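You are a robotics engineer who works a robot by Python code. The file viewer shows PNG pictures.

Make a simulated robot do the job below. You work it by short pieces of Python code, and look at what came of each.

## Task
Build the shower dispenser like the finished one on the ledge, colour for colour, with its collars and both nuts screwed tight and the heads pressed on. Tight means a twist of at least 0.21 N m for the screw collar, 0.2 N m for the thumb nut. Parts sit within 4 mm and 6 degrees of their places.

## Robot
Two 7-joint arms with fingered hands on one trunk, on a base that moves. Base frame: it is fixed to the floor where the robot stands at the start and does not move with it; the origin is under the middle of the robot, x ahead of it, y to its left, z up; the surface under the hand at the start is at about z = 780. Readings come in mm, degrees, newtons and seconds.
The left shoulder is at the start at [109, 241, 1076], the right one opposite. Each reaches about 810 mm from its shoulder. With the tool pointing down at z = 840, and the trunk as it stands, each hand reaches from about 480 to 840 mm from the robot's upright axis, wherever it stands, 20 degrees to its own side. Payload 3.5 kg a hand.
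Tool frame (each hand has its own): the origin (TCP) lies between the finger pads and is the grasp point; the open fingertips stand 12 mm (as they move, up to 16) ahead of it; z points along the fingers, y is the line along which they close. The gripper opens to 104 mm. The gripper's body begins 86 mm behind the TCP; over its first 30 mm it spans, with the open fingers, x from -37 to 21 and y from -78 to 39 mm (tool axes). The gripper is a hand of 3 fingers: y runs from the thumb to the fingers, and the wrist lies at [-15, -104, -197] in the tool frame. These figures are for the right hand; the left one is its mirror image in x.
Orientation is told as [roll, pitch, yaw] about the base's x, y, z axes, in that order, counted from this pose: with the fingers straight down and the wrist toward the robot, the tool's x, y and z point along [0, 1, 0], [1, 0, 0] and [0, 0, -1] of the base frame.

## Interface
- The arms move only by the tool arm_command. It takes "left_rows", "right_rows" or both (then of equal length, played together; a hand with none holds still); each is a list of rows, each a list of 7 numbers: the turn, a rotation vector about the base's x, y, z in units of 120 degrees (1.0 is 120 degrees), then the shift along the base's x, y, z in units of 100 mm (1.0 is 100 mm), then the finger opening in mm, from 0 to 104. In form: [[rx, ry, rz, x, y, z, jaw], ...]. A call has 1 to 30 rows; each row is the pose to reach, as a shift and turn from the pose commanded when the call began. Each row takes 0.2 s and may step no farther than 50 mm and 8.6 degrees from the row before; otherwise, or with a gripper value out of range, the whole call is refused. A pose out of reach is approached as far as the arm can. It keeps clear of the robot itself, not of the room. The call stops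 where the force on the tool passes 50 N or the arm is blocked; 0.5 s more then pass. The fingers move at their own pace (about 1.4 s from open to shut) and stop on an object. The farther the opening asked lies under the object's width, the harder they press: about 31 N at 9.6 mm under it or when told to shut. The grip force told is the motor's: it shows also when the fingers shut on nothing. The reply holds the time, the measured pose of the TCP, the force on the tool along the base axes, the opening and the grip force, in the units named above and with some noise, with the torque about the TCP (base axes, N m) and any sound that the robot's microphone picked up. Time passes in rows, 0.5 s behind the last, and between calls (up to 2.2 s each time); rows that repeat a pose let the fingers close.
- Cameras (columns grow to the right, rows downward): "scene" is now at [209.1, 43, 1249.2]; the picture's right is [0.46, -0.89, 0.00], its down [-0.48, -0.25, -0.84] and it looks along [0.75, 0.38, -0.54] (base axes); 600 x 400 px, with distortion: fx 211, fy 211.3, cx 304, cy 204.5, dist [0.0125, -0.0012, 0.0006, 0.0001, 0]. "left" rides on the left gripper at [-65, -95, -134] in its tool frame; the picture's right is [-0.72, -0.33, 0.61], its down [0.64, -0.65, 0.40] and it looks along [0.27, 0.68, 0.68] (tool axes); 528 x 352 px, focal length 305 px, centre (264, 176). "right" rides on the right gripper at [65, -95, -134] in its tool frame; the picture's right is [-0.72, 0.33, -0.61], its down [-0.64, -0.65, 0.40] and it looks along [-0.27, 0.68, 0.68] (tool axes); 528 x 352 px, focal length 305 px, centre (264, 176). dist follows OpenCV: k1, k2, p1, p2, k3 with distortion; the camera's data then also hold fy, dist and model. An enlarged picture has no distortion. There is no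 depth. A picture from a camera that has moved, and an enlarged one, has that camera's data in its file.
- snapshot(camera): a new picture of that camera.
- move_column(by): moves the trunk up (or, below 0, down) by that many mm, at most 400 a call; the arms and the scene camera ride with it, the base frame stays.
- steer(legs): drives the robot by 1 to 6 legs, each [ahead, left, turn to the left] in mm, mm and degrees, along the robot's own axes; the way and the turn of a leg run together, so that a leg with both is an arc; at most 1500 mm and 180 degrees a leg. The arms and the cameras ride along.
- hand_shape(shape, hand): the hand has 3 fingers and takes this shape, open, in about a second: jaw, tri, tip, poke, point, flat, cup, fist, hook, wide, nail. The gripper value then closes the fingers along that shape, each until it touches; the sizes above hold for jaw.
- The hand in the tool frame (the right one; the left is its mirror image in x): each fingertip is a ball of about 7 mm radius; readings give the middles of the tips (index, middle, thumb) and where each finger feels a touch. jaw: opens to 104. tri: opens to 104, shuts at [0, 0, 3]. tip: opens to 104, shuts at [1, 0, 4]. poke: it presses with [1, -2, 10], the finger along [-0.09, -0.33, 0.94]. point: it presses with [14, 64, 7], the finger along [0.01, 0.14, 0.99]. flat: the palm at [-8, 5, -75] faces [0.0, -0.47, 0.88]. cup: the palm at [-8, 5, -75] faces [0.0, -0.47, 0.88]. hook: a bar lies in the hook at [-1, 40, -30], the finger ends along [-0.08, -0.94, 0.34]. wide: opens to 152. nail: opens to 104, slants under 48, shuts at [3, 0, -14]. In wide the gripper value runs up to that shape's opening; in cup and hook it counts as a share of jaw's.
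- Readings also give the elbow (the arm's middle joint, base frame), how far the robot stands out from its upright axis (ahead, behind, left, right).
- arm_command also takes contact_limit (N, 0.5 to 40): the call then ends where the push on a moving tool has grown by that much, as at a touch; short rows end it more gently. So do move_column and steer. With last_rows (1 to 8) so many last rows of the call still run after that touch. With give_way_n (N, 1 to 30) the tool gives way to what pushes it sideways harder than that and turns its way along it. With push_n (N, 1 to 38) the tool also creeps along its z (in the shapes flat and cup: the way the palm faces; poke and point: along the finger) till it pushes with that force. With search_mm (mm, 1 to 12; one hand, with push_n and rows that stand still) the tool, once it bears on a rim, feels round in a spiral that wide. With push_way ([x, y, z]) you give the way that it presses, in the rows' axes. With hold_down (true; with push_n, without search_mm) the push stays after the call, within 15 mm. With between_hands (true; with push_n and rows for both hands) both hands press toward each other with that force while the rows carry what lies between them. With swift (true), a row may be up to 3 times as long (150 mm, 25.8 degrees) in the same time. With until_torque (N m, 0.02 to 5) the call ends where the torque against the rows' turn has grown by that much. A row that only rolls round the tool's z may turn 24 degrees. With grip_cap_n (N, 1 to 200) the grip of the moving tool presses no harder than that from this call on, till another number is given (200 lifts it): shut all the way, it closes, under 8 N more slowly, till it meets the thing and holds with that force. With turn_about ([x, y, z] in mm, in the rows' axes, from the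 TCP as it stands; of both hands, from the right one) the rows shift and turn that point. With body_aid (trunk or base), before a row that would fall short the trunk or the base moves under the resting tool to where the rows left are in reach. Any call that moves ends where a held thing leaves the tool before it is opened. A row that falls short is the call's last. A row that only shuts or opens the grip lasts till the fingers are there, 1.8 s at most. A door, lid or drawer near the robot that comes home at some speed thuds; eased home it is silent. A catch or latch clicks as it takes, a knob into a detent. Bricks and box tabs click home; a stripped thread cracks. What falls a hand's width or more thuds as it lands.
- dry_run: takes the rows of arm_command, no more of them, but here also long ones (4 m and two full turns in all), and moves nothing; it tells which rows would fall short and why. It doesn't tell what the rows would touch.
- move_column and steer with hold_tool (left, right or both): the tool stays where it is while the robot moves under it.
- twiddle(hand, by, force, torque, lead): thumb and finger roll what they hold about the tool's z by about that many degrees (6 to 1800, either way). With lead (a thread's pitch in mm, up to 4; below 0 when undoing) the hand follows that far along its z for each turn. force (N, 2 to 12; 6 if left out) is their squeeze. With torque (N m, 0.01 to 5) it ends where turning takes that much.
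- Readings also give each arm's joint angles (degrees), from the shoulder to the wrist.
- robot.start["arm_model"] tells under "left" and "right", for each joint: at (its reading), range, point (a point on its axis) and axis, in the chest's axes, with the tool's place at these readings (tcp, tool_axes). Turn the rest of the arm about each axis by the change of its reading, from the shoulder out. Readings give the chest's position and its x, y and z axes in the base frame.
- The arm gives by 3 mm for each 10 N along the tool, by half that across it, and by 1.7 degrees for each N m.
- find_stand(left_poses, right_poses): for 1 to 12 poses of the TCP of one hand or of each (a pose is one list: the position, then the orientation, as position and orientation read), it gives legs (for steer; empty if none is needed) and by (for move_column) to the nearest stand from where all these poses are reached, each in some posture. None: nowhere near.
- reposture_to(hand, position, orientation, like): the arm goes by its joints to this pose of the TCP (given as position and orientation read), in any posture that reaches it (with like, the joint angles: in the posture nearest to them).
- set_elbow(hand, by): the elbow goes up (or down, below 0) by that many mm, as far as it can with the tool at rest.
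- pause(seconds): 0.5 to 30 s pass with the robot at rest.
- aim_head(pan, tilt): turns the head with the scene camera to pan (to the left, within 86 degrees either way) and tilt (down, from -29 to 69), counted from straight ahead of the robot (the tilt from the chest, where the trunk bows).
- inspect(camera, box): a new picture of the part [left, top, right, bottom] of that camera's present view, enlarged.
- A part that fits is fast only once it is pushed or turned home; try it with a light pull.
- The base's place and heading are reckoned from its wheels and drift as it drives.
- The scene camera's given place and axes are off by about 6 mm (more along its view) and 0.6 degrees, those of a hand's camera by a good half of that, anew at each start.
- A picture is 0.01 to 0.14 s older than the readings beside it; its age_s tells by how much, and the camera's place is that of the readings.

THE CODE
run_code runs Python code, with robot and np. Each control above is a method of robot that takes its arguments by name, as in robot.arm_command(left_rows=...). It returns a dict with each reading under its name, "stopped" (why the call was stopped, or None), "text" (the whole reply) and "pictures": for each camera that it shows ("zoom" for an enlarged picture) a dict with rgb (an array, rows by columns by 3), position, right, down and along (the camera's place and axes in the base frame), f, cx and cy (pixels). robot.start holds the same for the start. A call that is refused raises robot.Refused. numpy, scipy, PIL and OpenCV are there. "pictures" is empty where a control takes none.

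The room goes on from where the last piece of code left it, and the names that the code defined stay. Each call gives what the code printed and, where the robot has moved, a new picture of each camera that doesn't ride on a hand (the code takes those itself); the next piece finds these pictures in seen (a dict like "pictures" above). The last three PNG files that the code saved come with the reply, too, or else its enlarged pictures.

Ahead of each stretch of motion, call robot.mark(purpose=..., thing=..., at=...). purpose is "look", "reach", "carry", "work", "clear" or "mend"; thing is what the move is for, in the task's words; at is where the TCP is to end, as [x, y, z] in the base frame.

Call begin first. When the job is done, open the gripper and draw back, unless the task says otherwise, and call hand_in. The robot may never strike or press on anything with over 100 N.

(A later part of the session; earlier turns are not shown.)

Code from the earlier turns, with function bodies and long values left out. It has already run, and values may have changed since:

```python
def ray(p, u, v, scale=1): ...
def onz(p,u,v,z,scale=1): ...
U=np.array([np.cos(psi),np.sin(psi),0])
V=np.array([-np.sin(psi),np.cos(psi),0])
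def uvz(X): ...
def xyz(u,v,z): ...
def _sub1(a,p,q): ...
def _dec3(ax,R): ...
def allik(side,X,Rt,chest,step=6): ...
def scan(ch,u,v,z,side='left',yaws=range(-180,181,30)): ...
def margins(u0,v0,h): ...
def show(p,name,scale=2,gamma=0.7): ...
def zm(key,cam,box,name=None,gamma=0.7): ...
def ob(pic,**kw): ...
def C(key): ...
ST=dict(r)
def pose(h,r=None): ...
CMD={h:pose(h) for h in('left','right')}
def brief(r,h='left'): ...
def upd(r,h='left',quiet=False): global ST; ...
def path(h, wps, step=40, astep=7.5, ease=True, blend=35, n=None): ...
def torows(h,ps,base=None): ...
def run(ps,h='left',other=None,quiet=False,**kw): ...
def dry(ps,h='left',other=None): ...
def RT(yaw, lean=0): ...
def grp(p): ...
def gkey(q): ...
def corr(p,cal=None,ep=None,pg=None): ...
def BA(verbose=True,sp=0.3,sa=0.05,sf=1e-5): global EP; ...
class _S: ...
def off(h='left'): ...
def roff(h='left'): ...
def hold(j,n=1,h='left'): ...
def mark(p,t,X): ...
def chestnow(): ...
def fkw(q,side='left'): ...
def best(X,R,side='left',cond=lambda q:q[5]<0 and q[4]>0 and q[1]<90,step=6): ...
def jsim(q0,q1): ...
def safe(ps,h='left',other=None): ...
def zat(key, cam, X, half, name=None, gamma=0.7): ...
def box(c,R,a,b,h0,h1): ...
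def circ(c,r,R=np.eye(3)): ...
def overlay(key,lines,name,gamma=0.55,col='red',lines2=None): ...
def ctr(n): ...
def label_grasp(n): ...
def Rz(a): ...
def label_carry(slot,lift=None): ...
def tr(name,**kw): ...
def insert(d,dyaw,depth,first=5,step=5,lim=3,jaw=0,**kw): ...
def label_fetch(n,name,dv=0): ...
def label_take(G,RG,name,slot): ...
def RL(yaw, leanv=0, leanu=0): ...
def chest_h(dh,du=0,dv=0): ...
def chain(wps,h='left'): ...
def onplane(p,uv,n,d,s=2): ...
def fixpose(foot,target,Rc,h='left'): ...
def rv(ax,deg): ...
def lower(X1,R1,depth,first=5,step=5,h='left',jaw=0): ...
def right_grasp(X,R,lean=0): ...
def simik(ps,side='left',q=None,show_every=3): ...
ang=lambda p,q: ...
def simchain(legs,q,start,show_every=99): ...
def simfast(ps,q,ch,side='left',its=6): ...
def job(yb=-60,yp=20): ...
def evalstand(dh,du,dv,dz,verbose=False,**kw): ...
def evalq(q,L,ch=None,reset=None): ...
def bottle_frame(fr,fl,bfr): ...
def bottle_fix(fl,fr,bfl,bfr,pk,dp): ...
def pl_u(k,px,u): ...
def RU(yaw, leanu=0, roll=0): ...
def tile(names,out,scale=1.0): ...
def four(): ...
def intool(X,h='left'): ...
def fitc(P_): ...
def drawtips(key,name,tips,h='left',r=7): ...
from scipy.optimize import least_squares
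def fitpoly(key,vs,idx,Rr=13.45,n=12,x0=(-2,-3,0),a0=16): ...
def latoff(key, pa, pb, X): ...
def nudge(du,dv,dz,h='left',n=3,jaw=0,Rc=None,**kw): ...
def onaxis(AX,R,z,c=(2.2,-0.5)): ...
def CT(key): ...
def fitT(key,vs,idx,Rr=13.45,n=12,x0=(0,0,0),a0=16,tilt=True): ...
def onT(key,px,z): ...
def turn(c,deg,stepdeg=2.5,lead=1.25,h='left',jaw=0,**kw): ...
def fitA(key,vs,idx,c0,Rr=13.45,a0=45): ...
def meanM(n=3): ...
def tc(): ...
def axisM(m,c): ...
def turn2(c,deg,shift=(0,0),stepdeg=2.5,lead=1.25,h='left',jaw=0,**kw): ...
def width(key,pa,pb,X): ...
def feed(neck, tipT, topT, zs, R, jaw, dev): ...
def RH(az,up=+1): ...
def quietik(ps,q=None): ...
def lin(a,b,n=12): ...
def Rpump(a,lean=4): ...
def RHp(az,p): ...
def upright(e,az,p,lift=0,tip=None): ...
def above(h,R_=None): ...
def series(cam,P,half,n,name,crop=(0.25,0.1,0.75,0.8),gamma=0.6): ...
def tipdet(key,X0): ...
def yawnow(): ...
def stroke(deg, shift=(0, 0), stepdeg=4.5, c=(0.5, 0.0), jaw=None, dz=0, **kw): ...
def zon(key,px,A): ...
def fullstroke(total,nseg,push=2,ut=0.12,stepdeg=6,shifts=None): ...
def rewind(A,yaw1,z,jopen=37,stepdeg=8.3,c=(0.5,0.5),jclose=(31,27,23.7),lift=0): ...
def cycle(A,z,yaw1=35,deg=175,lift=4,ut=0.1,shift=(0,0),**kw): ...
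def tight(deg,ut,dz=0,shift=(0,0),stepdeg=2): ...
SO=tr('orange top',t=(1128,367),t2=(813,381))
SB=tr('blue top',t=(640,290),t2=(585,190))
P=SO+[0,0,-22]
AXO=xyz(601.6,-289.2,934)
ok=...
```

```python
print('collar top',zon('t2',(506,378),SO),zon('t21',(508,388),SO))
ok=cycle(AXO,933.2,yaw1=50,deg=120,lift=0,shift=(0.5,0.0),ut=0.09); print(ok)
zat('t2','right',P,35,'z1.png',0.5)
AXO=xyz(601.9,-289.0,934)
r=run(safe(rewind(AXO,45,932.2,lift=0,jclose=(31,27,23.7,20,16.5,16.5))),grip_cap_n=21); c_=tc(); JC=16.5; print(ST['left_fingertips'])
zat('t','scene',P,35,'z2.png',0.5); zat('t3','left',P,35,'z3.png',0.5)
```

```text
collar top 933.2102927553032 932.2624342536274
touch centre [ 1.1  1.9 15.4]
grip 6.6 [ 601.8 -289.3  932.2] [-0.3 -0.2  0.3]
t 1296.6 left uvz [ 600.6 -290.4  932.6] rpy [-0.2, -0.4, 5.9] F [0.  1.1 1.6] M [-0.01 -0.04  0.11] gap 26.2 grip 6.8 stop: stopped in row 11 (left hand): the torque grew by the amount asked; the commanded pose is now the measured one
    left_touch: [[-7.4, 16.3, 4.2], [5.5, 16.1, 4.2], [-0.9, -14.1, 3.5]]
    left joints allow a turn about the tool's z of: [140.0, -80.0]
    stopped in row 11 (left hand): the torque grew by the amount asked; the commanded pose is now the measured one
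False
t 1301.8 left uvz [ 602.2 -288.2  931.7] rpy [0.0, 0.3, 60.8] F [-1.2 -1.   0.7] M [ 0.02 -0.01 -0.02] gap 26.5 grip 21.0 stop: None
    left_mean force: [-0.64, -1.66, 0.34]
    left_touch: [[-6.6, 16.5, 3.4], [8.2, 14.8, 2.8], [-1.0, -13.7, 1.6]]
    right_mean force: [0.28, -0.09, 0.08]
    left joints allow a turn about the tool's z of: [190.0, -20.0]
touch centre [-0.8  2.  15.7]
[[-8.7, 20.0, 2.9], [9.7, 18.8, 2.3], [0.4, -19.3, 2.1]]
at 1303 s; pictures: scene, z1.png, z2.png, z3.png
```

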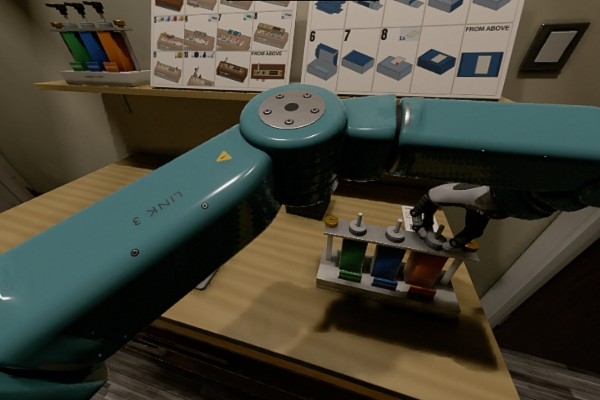

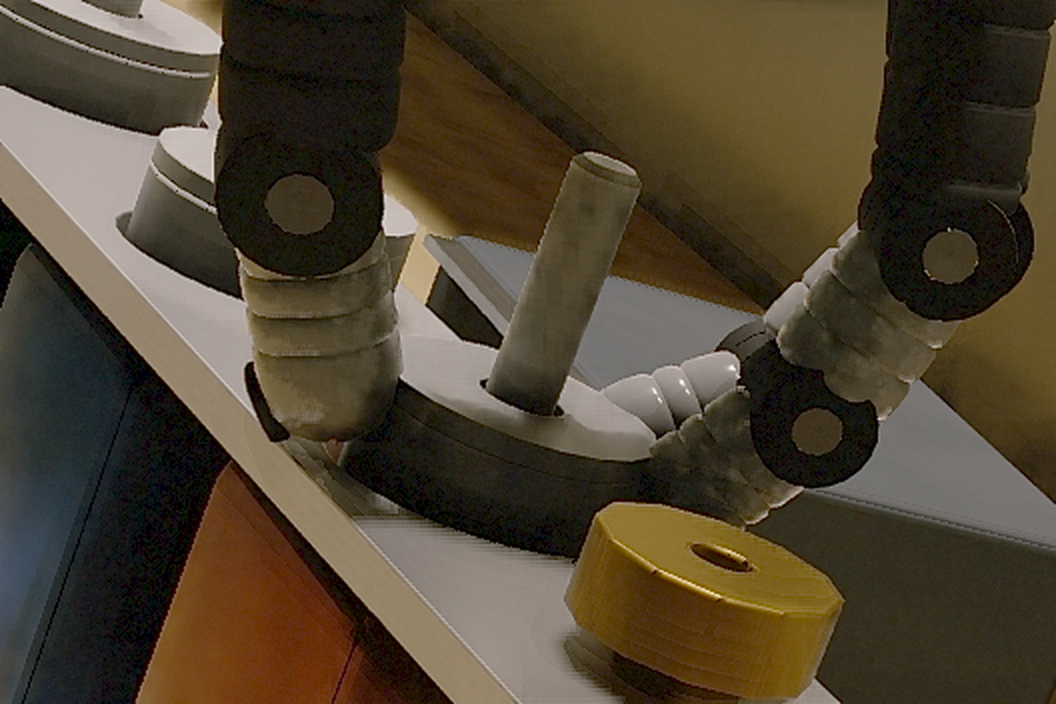

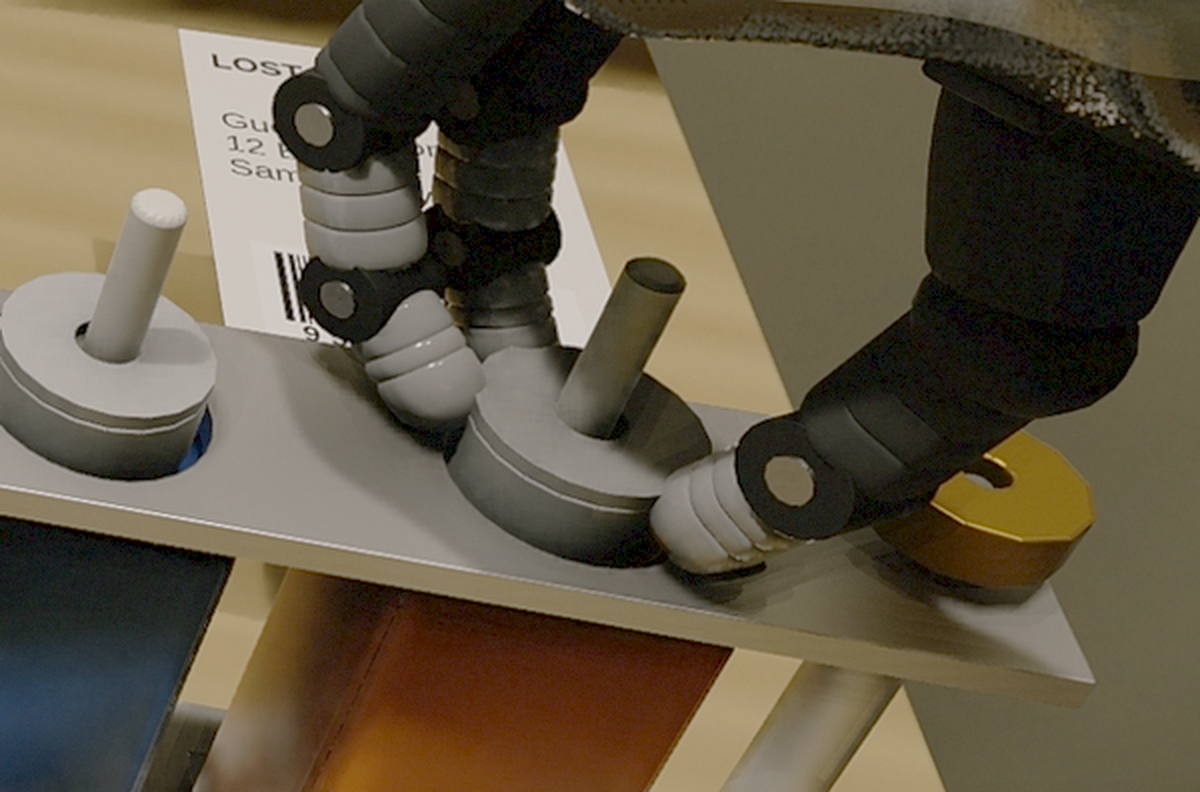

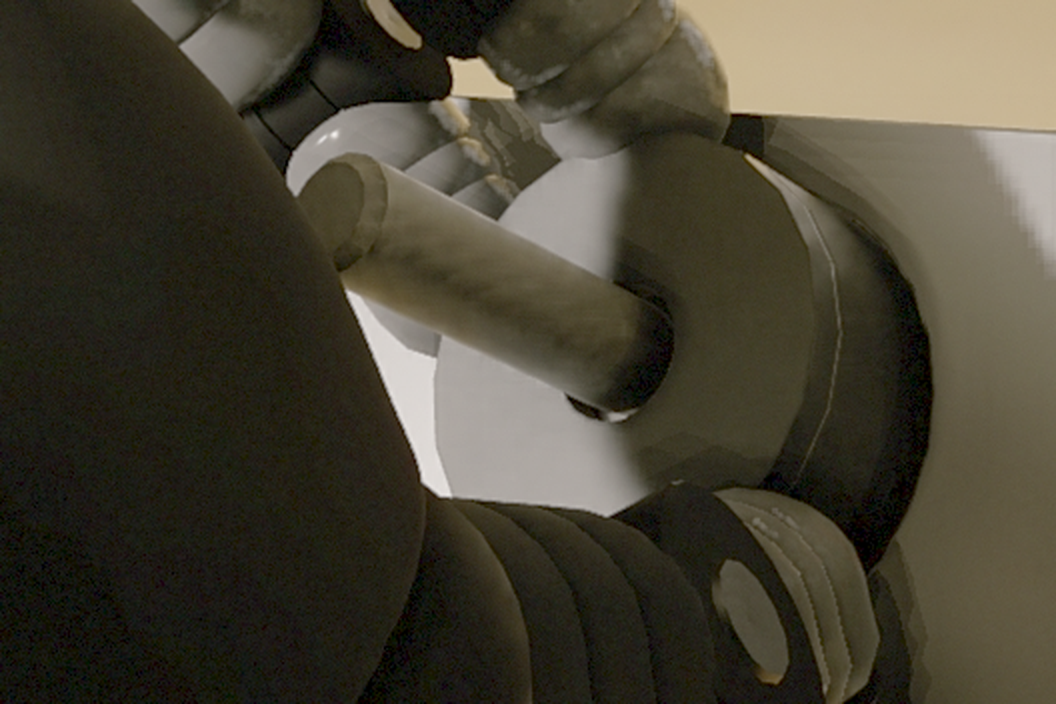

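```python
cc=(0.3,1.3)
m=tight(60,0.22,dz=-0.3,shift=(-0.4,-0.7),stepdeg=3)
zat('t2','right',P,35,'z2.png',0.5)
```

```text
t 1308.3 left uvz [ 601.1 -288.   931.6] rpy [0.1, 0.1, 35.4] F [-0.7  0.4 -0.1] M [0.03 0.03 0.24] gap 25.6 grip 21.6 stop: stopped in row 10 (left hand): the torque grew by the amount asked; the commanded pose is now the measured one
    left_touch: [[-6.4, 17.5, 3.9], [6.0, 14.8, 4.3], [-0.5, -14.0, 2.9]]
    left joints allow a turn about the tool's z of: [170.0, -50.0]
    stopped in row 10 (left hand): the torque grew by the amount asked; the commanded pose is now the measured one
[[-8.3, 21.2, 4.6], [9.2, 18.9, 3.1], [-1.1, -18.1, 4.1]]
M,F [ 0.03 -0.01  0.26 -0.49 -0.43  0.  ] [0.24 0.27]
axis torque 0.255 F tool [-0.2 -0.6 -0. ]
touch centre [-1.4  1.7 15.5]
at 1310 s; pictures: scene, z2.png
```

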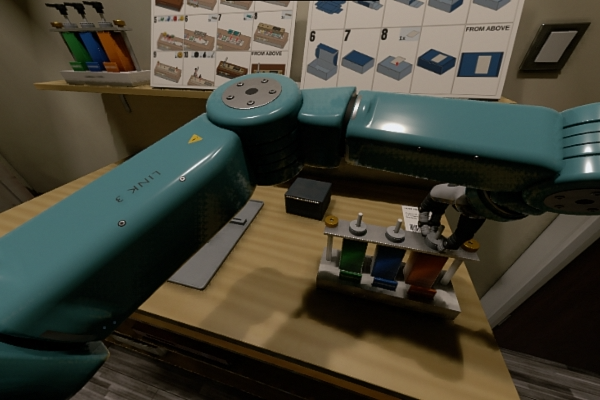

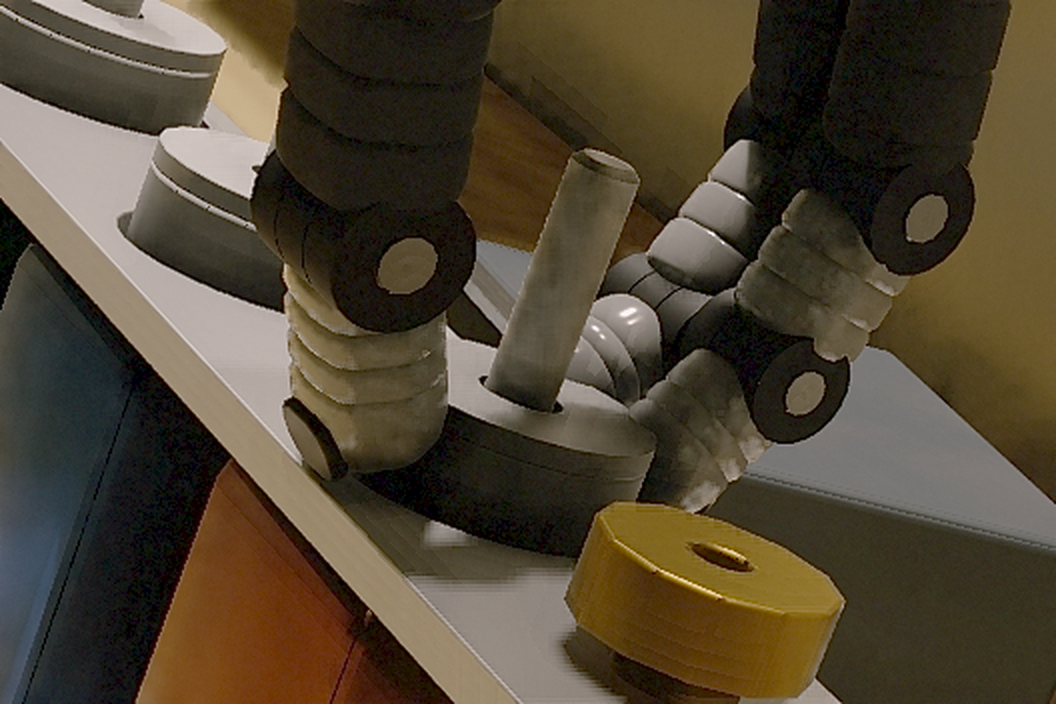

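```python
m=tight(4,0.1,dz=-0.1,stepdeg=1.35)
zat('t2','right',P,35,'z2.png',0.5)
```

```text
t 1312.7 left uvz [ 601.4 -288.2  931.6] rpy [0.3, -0.2, 31.7] F [-1.2  0.7 -0.4] M [-0.01  0.01  0.28] gap 26.1 grip 21.1 stop: None
    left_touch: [[-5.9, 17.8, 4.3], [6.1, 15.7, 5.4], [0.4, -12.9, 2.4]]
    left joints allow a turn about the tool's z of: [160.0, -50.0]
[[-8.3, 21.2, 4.6], [9.2, 18.9, 3.1], [-0.3, -18.3, 2.5]]
M,F [ 0.01 -0.02  0.26 -0.49  0.46  0.1 ] [0.26 0.25]
axis torque 0.254 F tool [ 0.6 -0.4  0. ]
touch centre [-1.3  2.1 15.1]
at 1314 s; pictures: scene, z2.png
```

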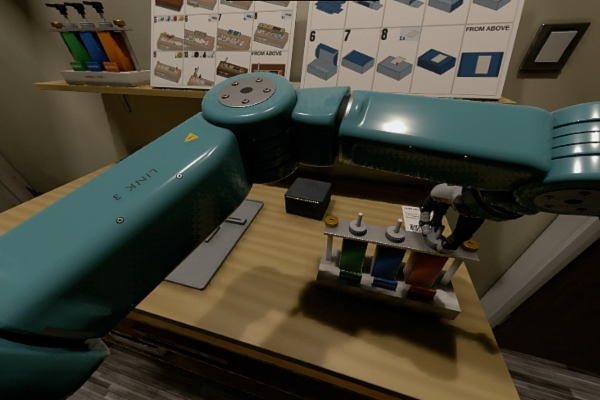

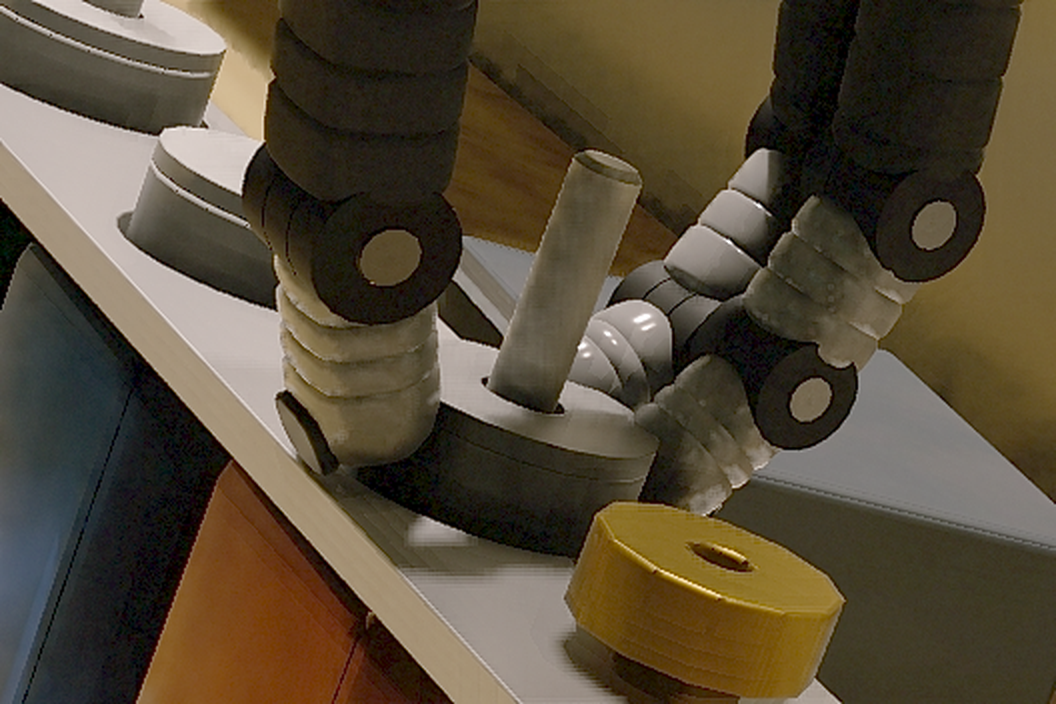

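```python
X0,R0=CMD['left']
mark('clear','screw collar',X0+[0,0,50])
r=run(safe([(X0,R0,27),(X0,R0,34),(X0+[0,0,5],R0,34),(X0+[0,0,18],R0,37),(X0+[0,0,36],R0,37),(X0+[0,0,52],R0,38)]),grip_cap_n=12)
HD=[xyz(672.6,520.7,806),xyz(673.4,467.0,806),xyz(674.4,413.2,806)]
for yw in (65,75,85):
    RHd=RT(yw); Xa=HD[0]+[0,0,25]
    ps=path('left',[(xyz(610,-150,1000),RT(20),38),(xyz(665,430,920),RT(yw-5),38),(Xa+[0,0,20],RHd,38),(Xa,RHd,38)],step=42,astep=8)
    q,L,e_=quietik(ps+lin((Xa,RHd),(HD[0],RHd),2)); print(yw,len(ps),e_,L[len(L)//2],L[-1])
    Xo=SO+[0,0,35]
    chain([(p[0],p[1]) for p in ps[::3]]+[(Xa,RHd),(HD[0],RHd),(HD[0]+[0,0,80],RHd),(xyz(640,300,980),RT(yw-60)),(xyz(620,50,1020),RT(yw-120)),(Xo,RT(yw-180)),(SO+[0,0,8],RT(yw-180))])
# sample: heights along the orange pump
A_=None
for dist in (900,950):
    o,d=ray(C('sm'),787,349,2); A_=o+d*dist/np.linalg.norm(d[:2]); 
    print([round(zon('sm',p,A_)-A_[2],1) for p in ((803,408),(787,349),(737,252),(713,199),(686,131))],width('sm',(709,378),(866,378),A_),width('sm',(644,165),(759,165),A_),width('sm',(688,225),(764,225),A_))
zat('t','scene',SB+[0,0,-22],45,'z1.png',0.55); zat('t2','right',SB+[0,0,-22]-V*20,50,'z2.png',0.55); zat('h','scene',HD[1],60,'z3.png',0.5)
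```

```text
t 1316.7 left uvz [ 601.2 -285.8  982.2] rpy [0.3, 0.0, 31.2] F [-0.5 -1.4 -0.8] M [0.03 0.03 0.05] gap 38.4 grip 0.1 stop: None
    left joints allow a turn about the tool's z of: [160.0, -50.0]
65 23 0.0 12 [ 133.   79.  -99.  117.   64. -104.   88.] elbow [ 373.  338. 1083.] wrist [ 558.  139. 1149.] err 0 24 [ 117.   85. -113.   61.   63.  -61.   66.] elbow [ 350.  352. 1048.] wrist [ 615.  432. 1003.] err 0
every row is in reach
75 23 0.0 12 [ 133.   77. -100.  116.   64. -108.   94.] elbow [ 382.  333. 1087.] wrist [ 565.  130. 1149.] err 0 24 [ 116.   82. -113.   58.   62.  -66.   75.] elbow [ 367.  344. 1050.] wrist [ 631.  424. 1003.] err 0
every row is in reach
85 23 0.0 12 [ 133.   75. -101.  114.   65. -111.  100.] elbow [ 390.  327. 1092.] wrist [ 573.  122. 1149.] err 0 24 [ 114.   78. -112.   53.   63.  -71.   83.] elbow [ 386.  333. 1050.] wrist [ 648.  418. 1003.] err 0
every row is in reach
[np.float64(-10.8), np.float64(0.0), np.float64(17.2), np.float64(26.4), np.float64(37.9)] 29.94591420190427 21.087267239833146 14.091446195462545
[np.float64(-11.4), np.float64(0.0), np.float64(18.2), np.float64(27.8), np.float64(40.0)] 31.609576102010063 22.258782086490545 14.874304317432687
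at 1319 s; pictures: scene, z1.png, z2.png, z3.png
```

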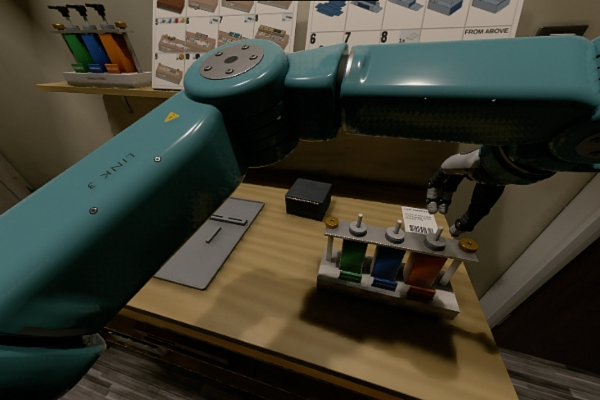

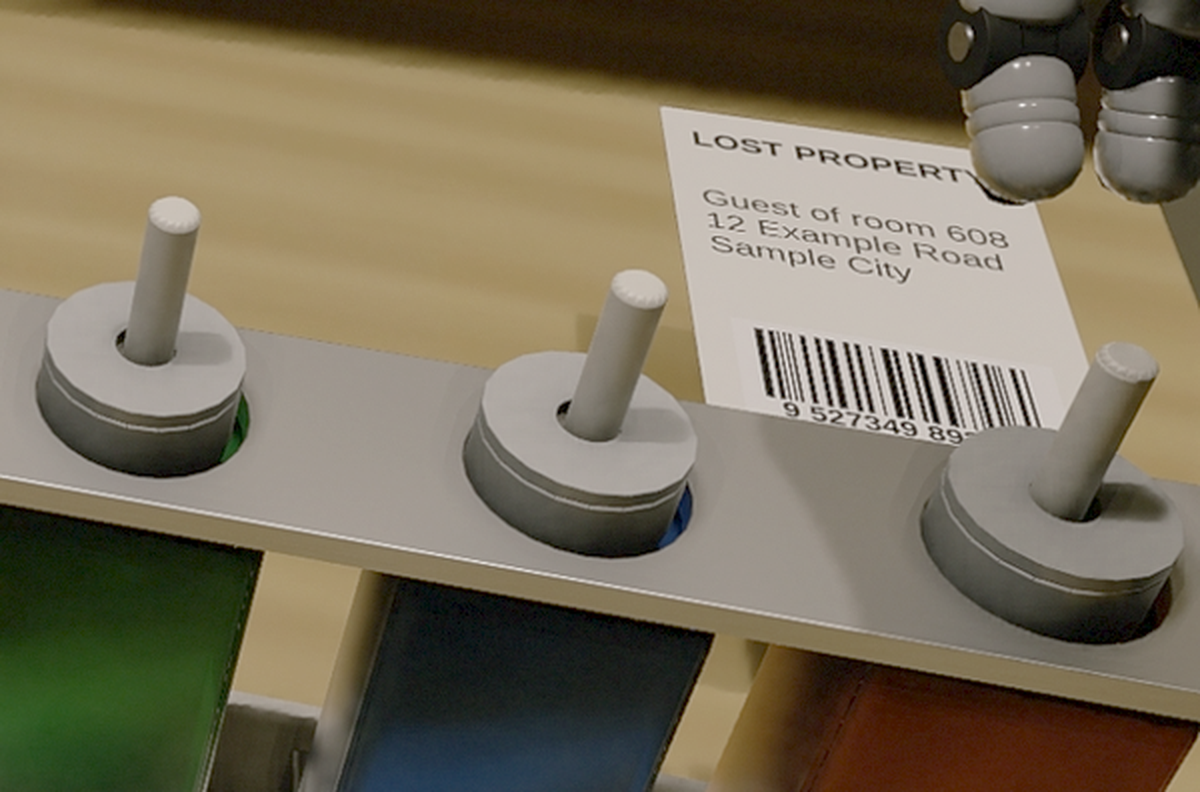

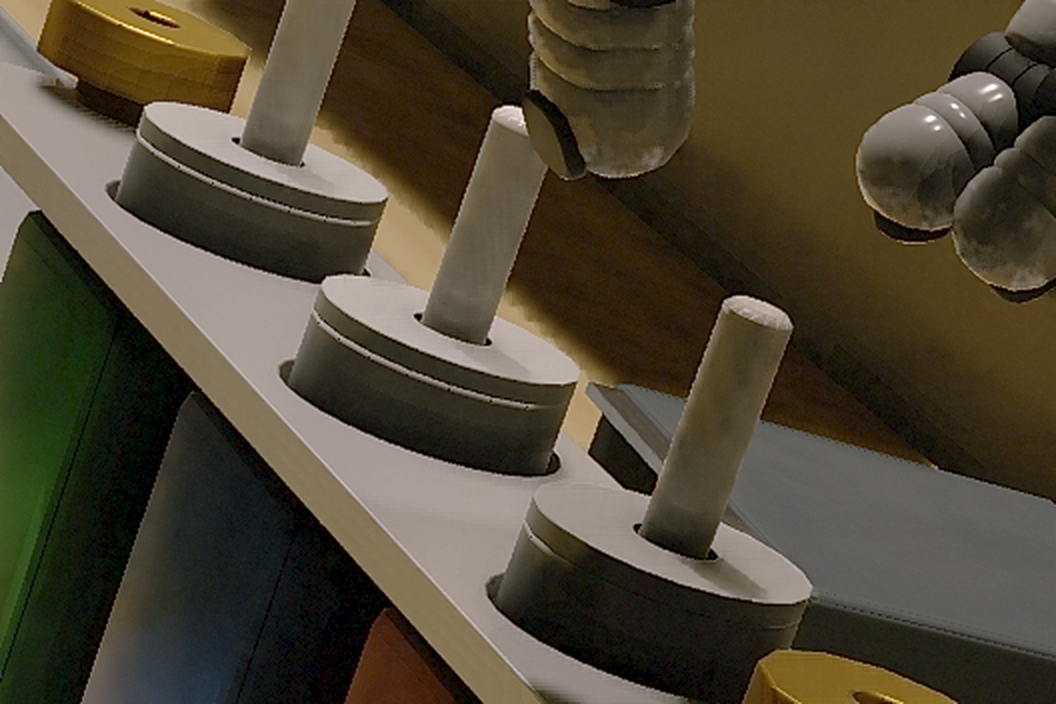

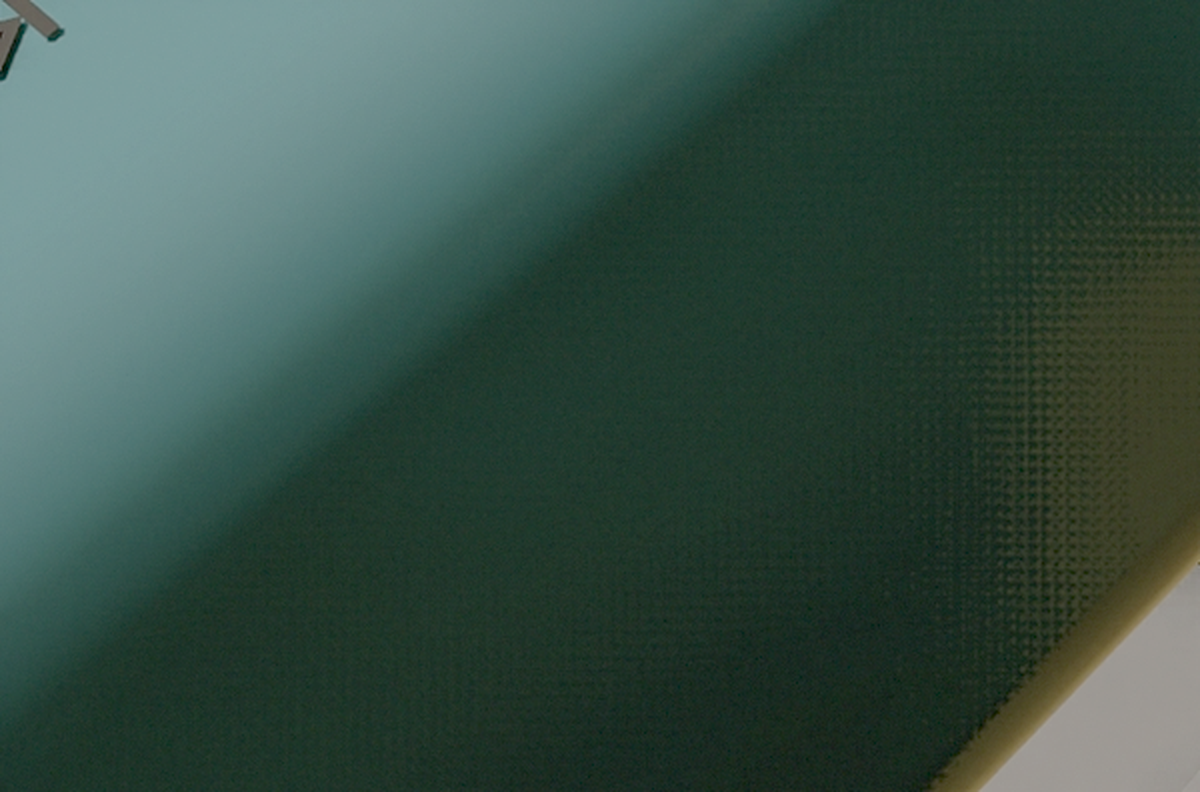

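```python
tr('green collar',t=(146,346),t2=(270,152)); tr('blue collar',t=(591,418),t2=(453,330)); tr('orange collar',t=(1066,501),t2=(676,541))
SO=tr('orange top',t=(1127,361),t2=(757,313)); print(uvz(onz(C('t'),174,215,958.8,2)),uvz(onz(C('t'),639,288,958.8,2)))
```

```text
green collar [ 599.36 -152.29  931.87] [0.3, 0.3]
blue collar [ 600.23 -220.34  931.87] [0.1, 0.1]
orange collar [ 601.04 -287.99  931.66] [0.3, 0.3]
orange top [ 601.35 -286.77  959.74] [0.2, 0.2]
[ 599.97 -152.69  958.8 ] [ 600.69 -220.84  958.8 ]
at 1319 s; pictures: none, as the robot has not moved
```

```python
RHd=RT(75)
X1=onaxis(HD[0],RHd,803.8,(0.4,0.6))
mark('reach','head',X1)
ps=path('left',[(xyz(612,-150,1000),RT(18),36),(xyz(665,430,920),RT(68),32),(X1+[0,0,45],RHd,32),(X1+[0,0,25],RHd,32)],step=44,astep=8,blend=30); print(len(ps))
r=run(safe(ps)); print(ST['left_fingertips'])
P=HD[0]
zat('t','scene',P,60,'z1.png',0.5); zat('t2','right',P+[0,0,5],50,'z2.png',0.55); zat('t3','left',P+U*10,45,'z3.png',0.5)
```

```text
22
t 1324.9 left uvz [672.5 518.5 829.9] rpy [0.2, 0.2, 91.3] F [ 0.1  0.4 -0.1] M [-0.01 -0.05  0.04] gap 32.4 grip 0.0 stop: None
    left joints allow a turn about the tool's z of: [70.0, -30.0]
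[[-9.2, 23.2, 4.4], [9.6, 24.3, 4.3], [0.4, -25.0, 3.6]]
at 1326 s; pictures: scene, z1.png, z2.png, z3.png
```

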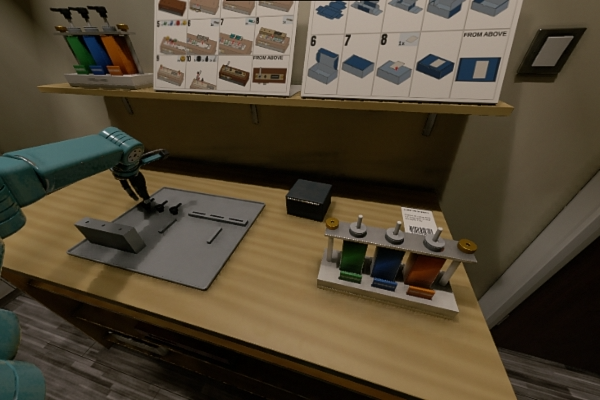

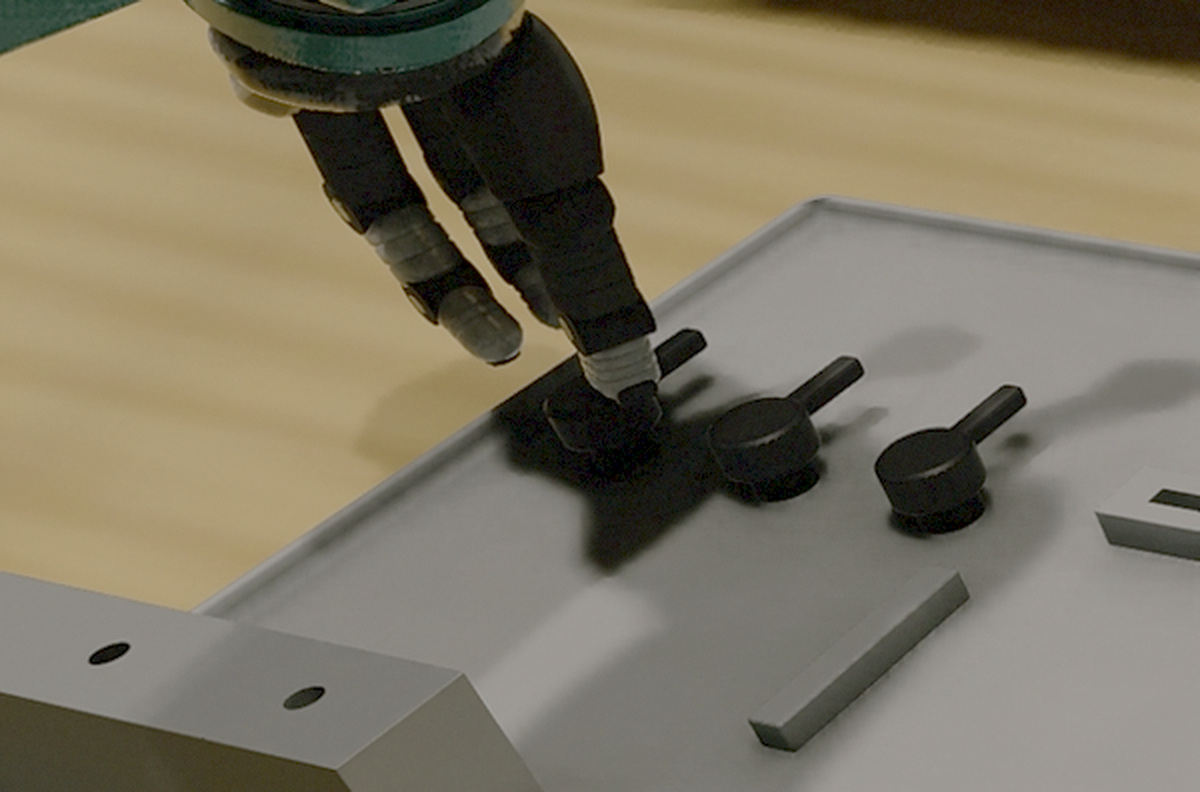

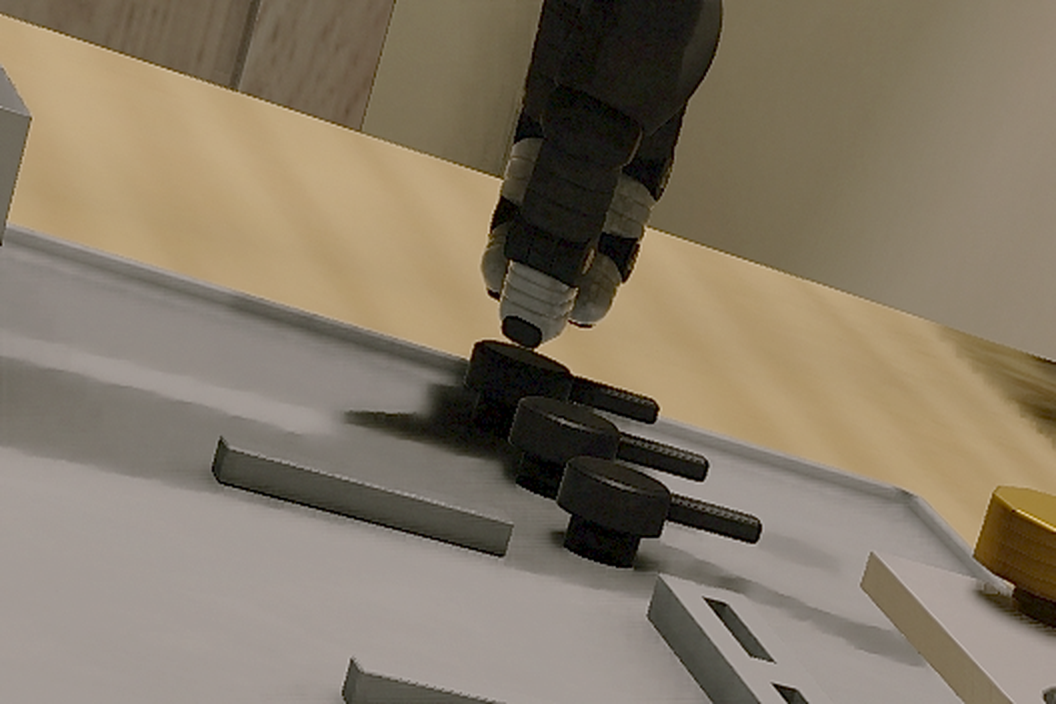

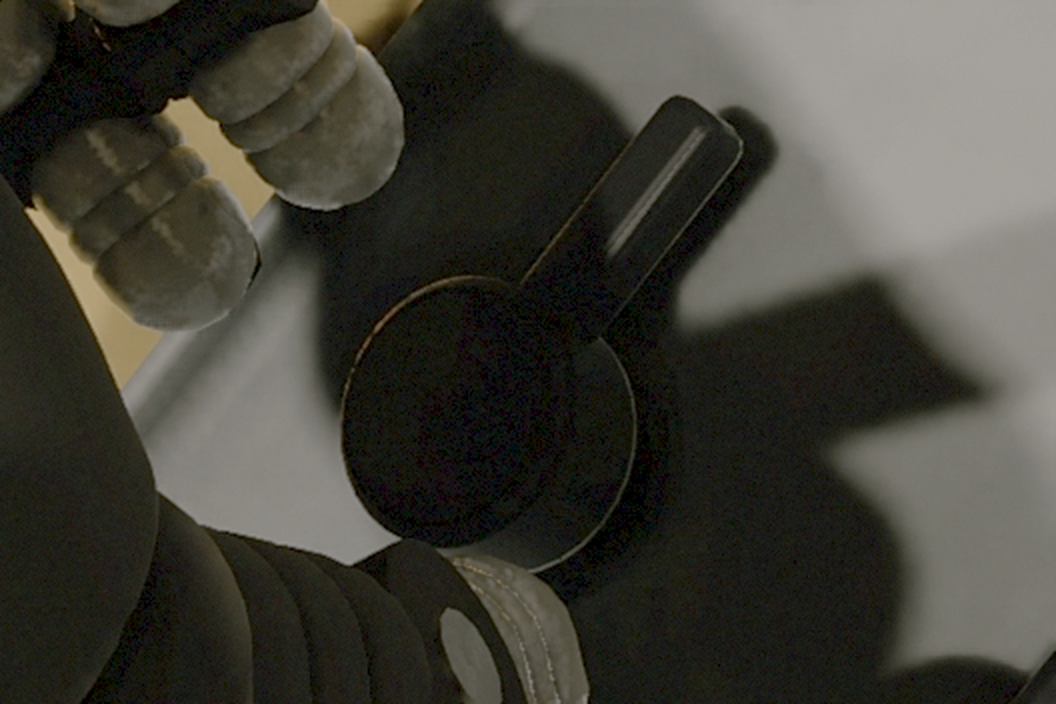

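```python
def circT(key,pts,z,r0=None):
    Q=np.array([onT(key,p,z)[:2] for p in pts])
    if r0 is None: s=least_squares(lambda q:np.linalg.norm(Q-q[:2],axis=1)-q[2],[*Q.mean(0),11]).x
    else: s=np.r_[least_squares(lambda q:np.linalg.norm(Q-q,axis=1)-r0,Q.mean(0)).x,r0]
    return s
pts=[(342,430),(350,383),(375,328),(420,289),(465,276),(510,285),(351,475),(385,528)]
print(circT('t3',pts,24.2).round(1),circT('t3',pts,24.2,11.0).round(1))
a=onT('t3',(524,280),25.5); b=onT('t3',(668,102),25.5); print(a,b,np.degrees(np.arctan2(-(b-a)[0],(b-a)[1])))
a=onT('t3',(602,335),30); b=onT('t3',(740,155),30); print(a,b,np.degrees(np.arctan2(-(b-a)[0],(b-a)[1])))
for k,(pa,pb) in {'h2':(((758,421),(565,414)),((852,364),(703,464))),'h3':(((923,453),(617,474)),((1014,393),(756,524)))}.items():
    A_=tr(k,t=pa[0],t2=pa[1]); B_=tr(' tip',t=pb[0],t2=pb[1])
print(uvz(CMD['left'][0]-pose('left')[0]))
```

```text
[-1.   4.  11.7] [-0.6  4.8 11. ]
[-11.84  10.35  25.5 ] [-31.2  15.4  25.5] 75.38278787477002
[-14.15   3.96  30.  ] [-32.97   9.57  30.  ] 73.4011517866531
h2 [670.37 461.52 809.93] [0.5, 0.5]
 tip [703.9  463.47 806.23] [0.6, 0.6]
h3 [671.42 408.42 809.62] [0.0, 0.0]
 tip [704.46 409.24 806.28] [0.7, 0.7]
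[ 0.37  1.51 -1.1 ]
at 1326 s; pictures: none, as the robot has not moved
```

```python
X,R=pose('left')
A_=tr('top',t2=(523,357),t3=(455,410)); print((R.T@(A_-X)).round(1))
B_=tr('spout tip top',t=(690,333),t2=(651,400),t3=(694,108)); print((R.T@(B_-X)).round(1))
print(width('t2',(466,380),(571,403),A_), width('t2',(523,357),(503,440),A_))
for z in (19,21,23): print(z,circT('t3',pts,z).round(1))
print(zon('t2',(598,552),HD[2]),zon('t2',(617,474),HD[2]),width('t2',(558,490),(666,521),HD[2]))
print([uvz(onz(C('t'),*p,z,2)).round(1) for p in((758,421),(923,453)) for z in(806,808)])
```

```text
top [673.37 522.38 808.04] [1.7, 1.7]
[ 0.   4.1 21.8]
spout tip top [705.74 523.42 805.73] [1.6, 2.2, 1.9]
[-31.   13.4  24. ]
24.532869846364093 23.507151794170422
19 [-3.   0.6 11.4]
21 [-2.3  1.9 11.5]
23 [-1.5  3.2 11.7]
787.2930836257664 808.4885191299878 24.137415301857008
[array([674.8, 467.8, 806. ]), array([672.9, 464.8, 808. ]), array([674.8, 413.2, 806. ]), array([672.9, 410.6, 808. ])]
at 1326 s; pictures: none, as the robot has not moved
```

```python
Xm=pose('left')[0]; X0=CMD['left'][0].copy()
X1=X0+RHd@np.array([-1.2,4.0,0])+(Xm-X0)*0.6; X1[2]=805.0
ps=[(X0+(X1-X0)*s+(X1-X0)*np.array([1,1,0])*(f-s),RHd,32) for s,f in((0.22,0.6),(0.55,1),(0.85,1),(1,1))]
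r=run(safe(ps)); print(ST['left_fingertips'])
zat('t','scene',P,60,'z1.png',0.5); zat('t3','left',P+U*8,40,'z3.png',0.45)
```

```text
t 1329.3 left uvz [672.3 523.1 804.2] rpy [0.3, 0.3, 91.3] F [ 0.4 -0.4 -1. ] M [0.02 0.03 0.01] gap 32.4 grip 0.0 stop: None
    left joints allow a turn about the tool's z of: [70.0, -30.0]
[[-9.2, 23.2, 4.4], [9.6, 24.3, 4.3], [0.4, -25.0, 3.6]]
at 1330 s; pictures: scene, z1.png, z3.png
```

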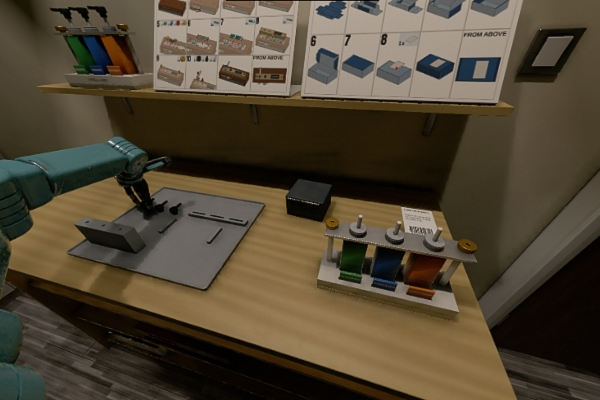

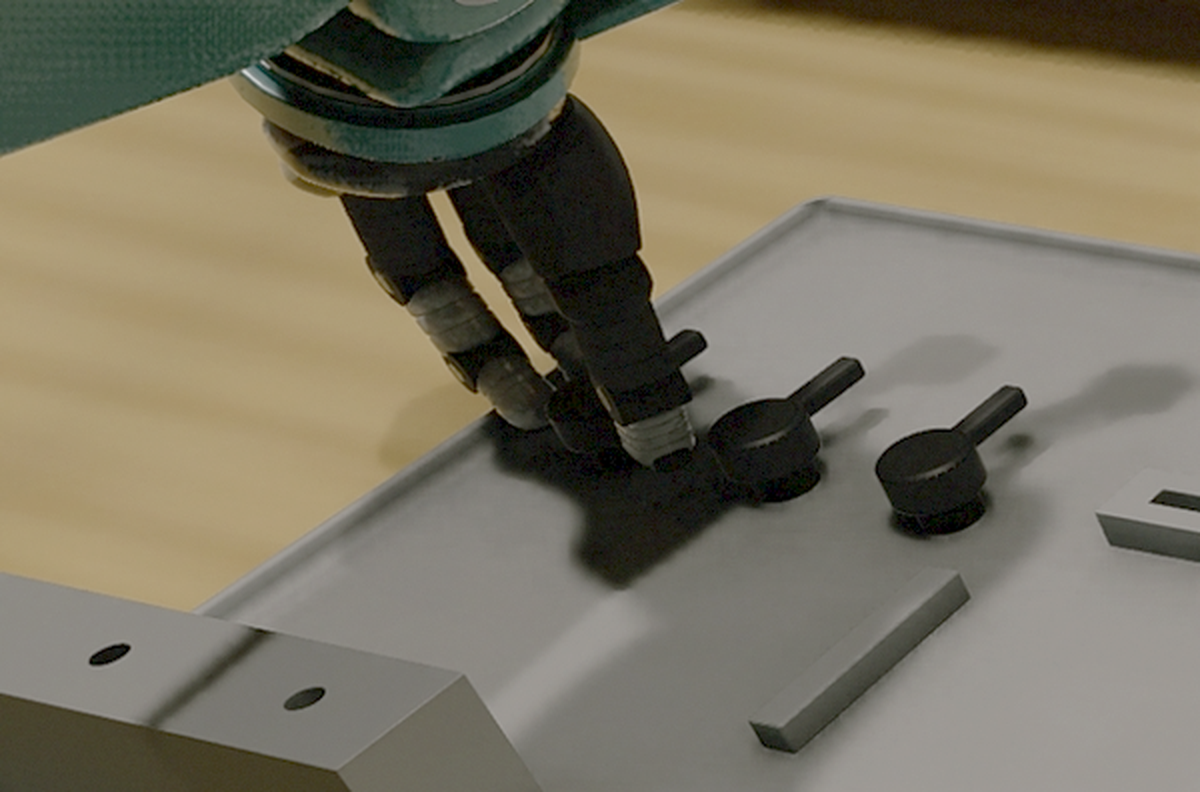

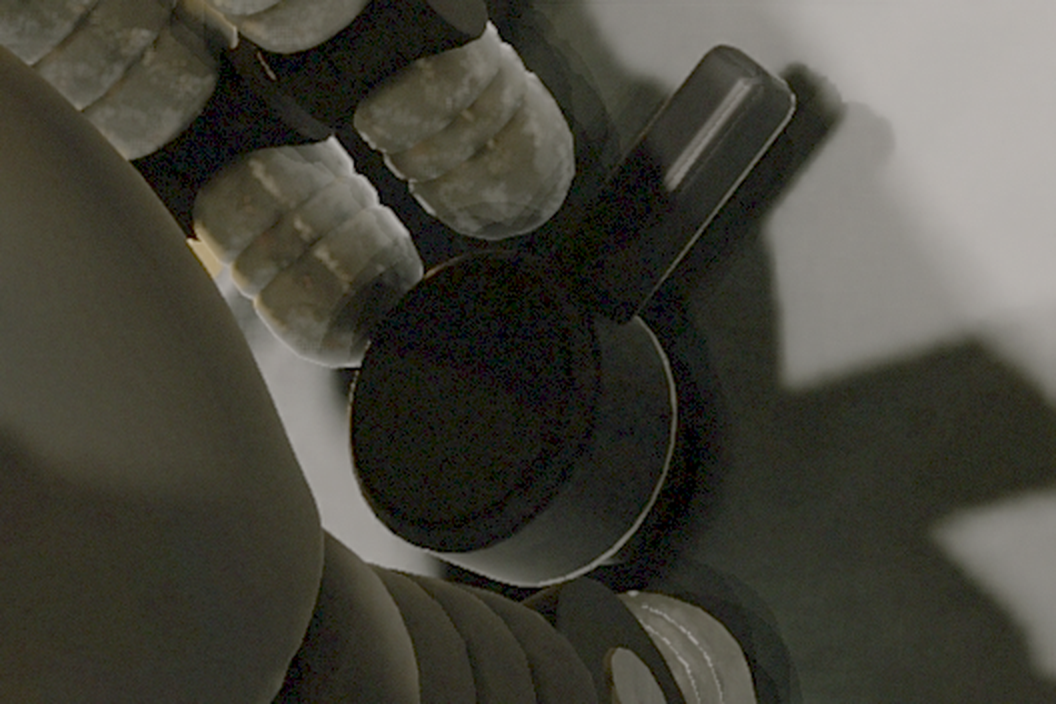

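```python
pts=[(350,430),(357,375),(385,315),(425,275),(480,250),(540,262),(590,320),(600,370),(580,460),(530,525),(460,552),(395,533)]
print(circT('t3',pts,-3).round(1))
JH=14.0
r=run(hold(26,2)+hold(21,2)+hold(17.5,2)+hold(JH,3),grip_cap_n=10); print(ST['left_fingertips']); tc()
zat('t2','right',P,60,'z1.png',0.5); zat('t3','left',P+U*8,40,'z3.png',0.45)
```

```text
[-2.1 -2.1 11.6]
t 1334.7 left uvz [672.5 523.2 804.5] rpy [0.3, 0.2, 91.3] F [ 0.2  0.5 -0.3] M [0.02 0.05 0.  ] gap 20.8 grip 9.7 stop: None
    left_mean force: [0.02, -0.17, 0.0]
    left_touch: [[-6.1, 13.0, 4.1], [6.8, 12.1, 3.0], [-0.4, -9.2, 2.1]]
    right_mean force: [0.05, 0.16, -0.06]
    left joints allow a turn about the tool's z of: [70.0, -30.0]
[[-7.8, 16.7, 4.0], [9.0, 16.4, 3.3], [-1.0, -15.2, 1.7]]
touch centre [-0.3  2.6 11.8]
at 1335 s; pictures: scene, z1.png, z3.png
```

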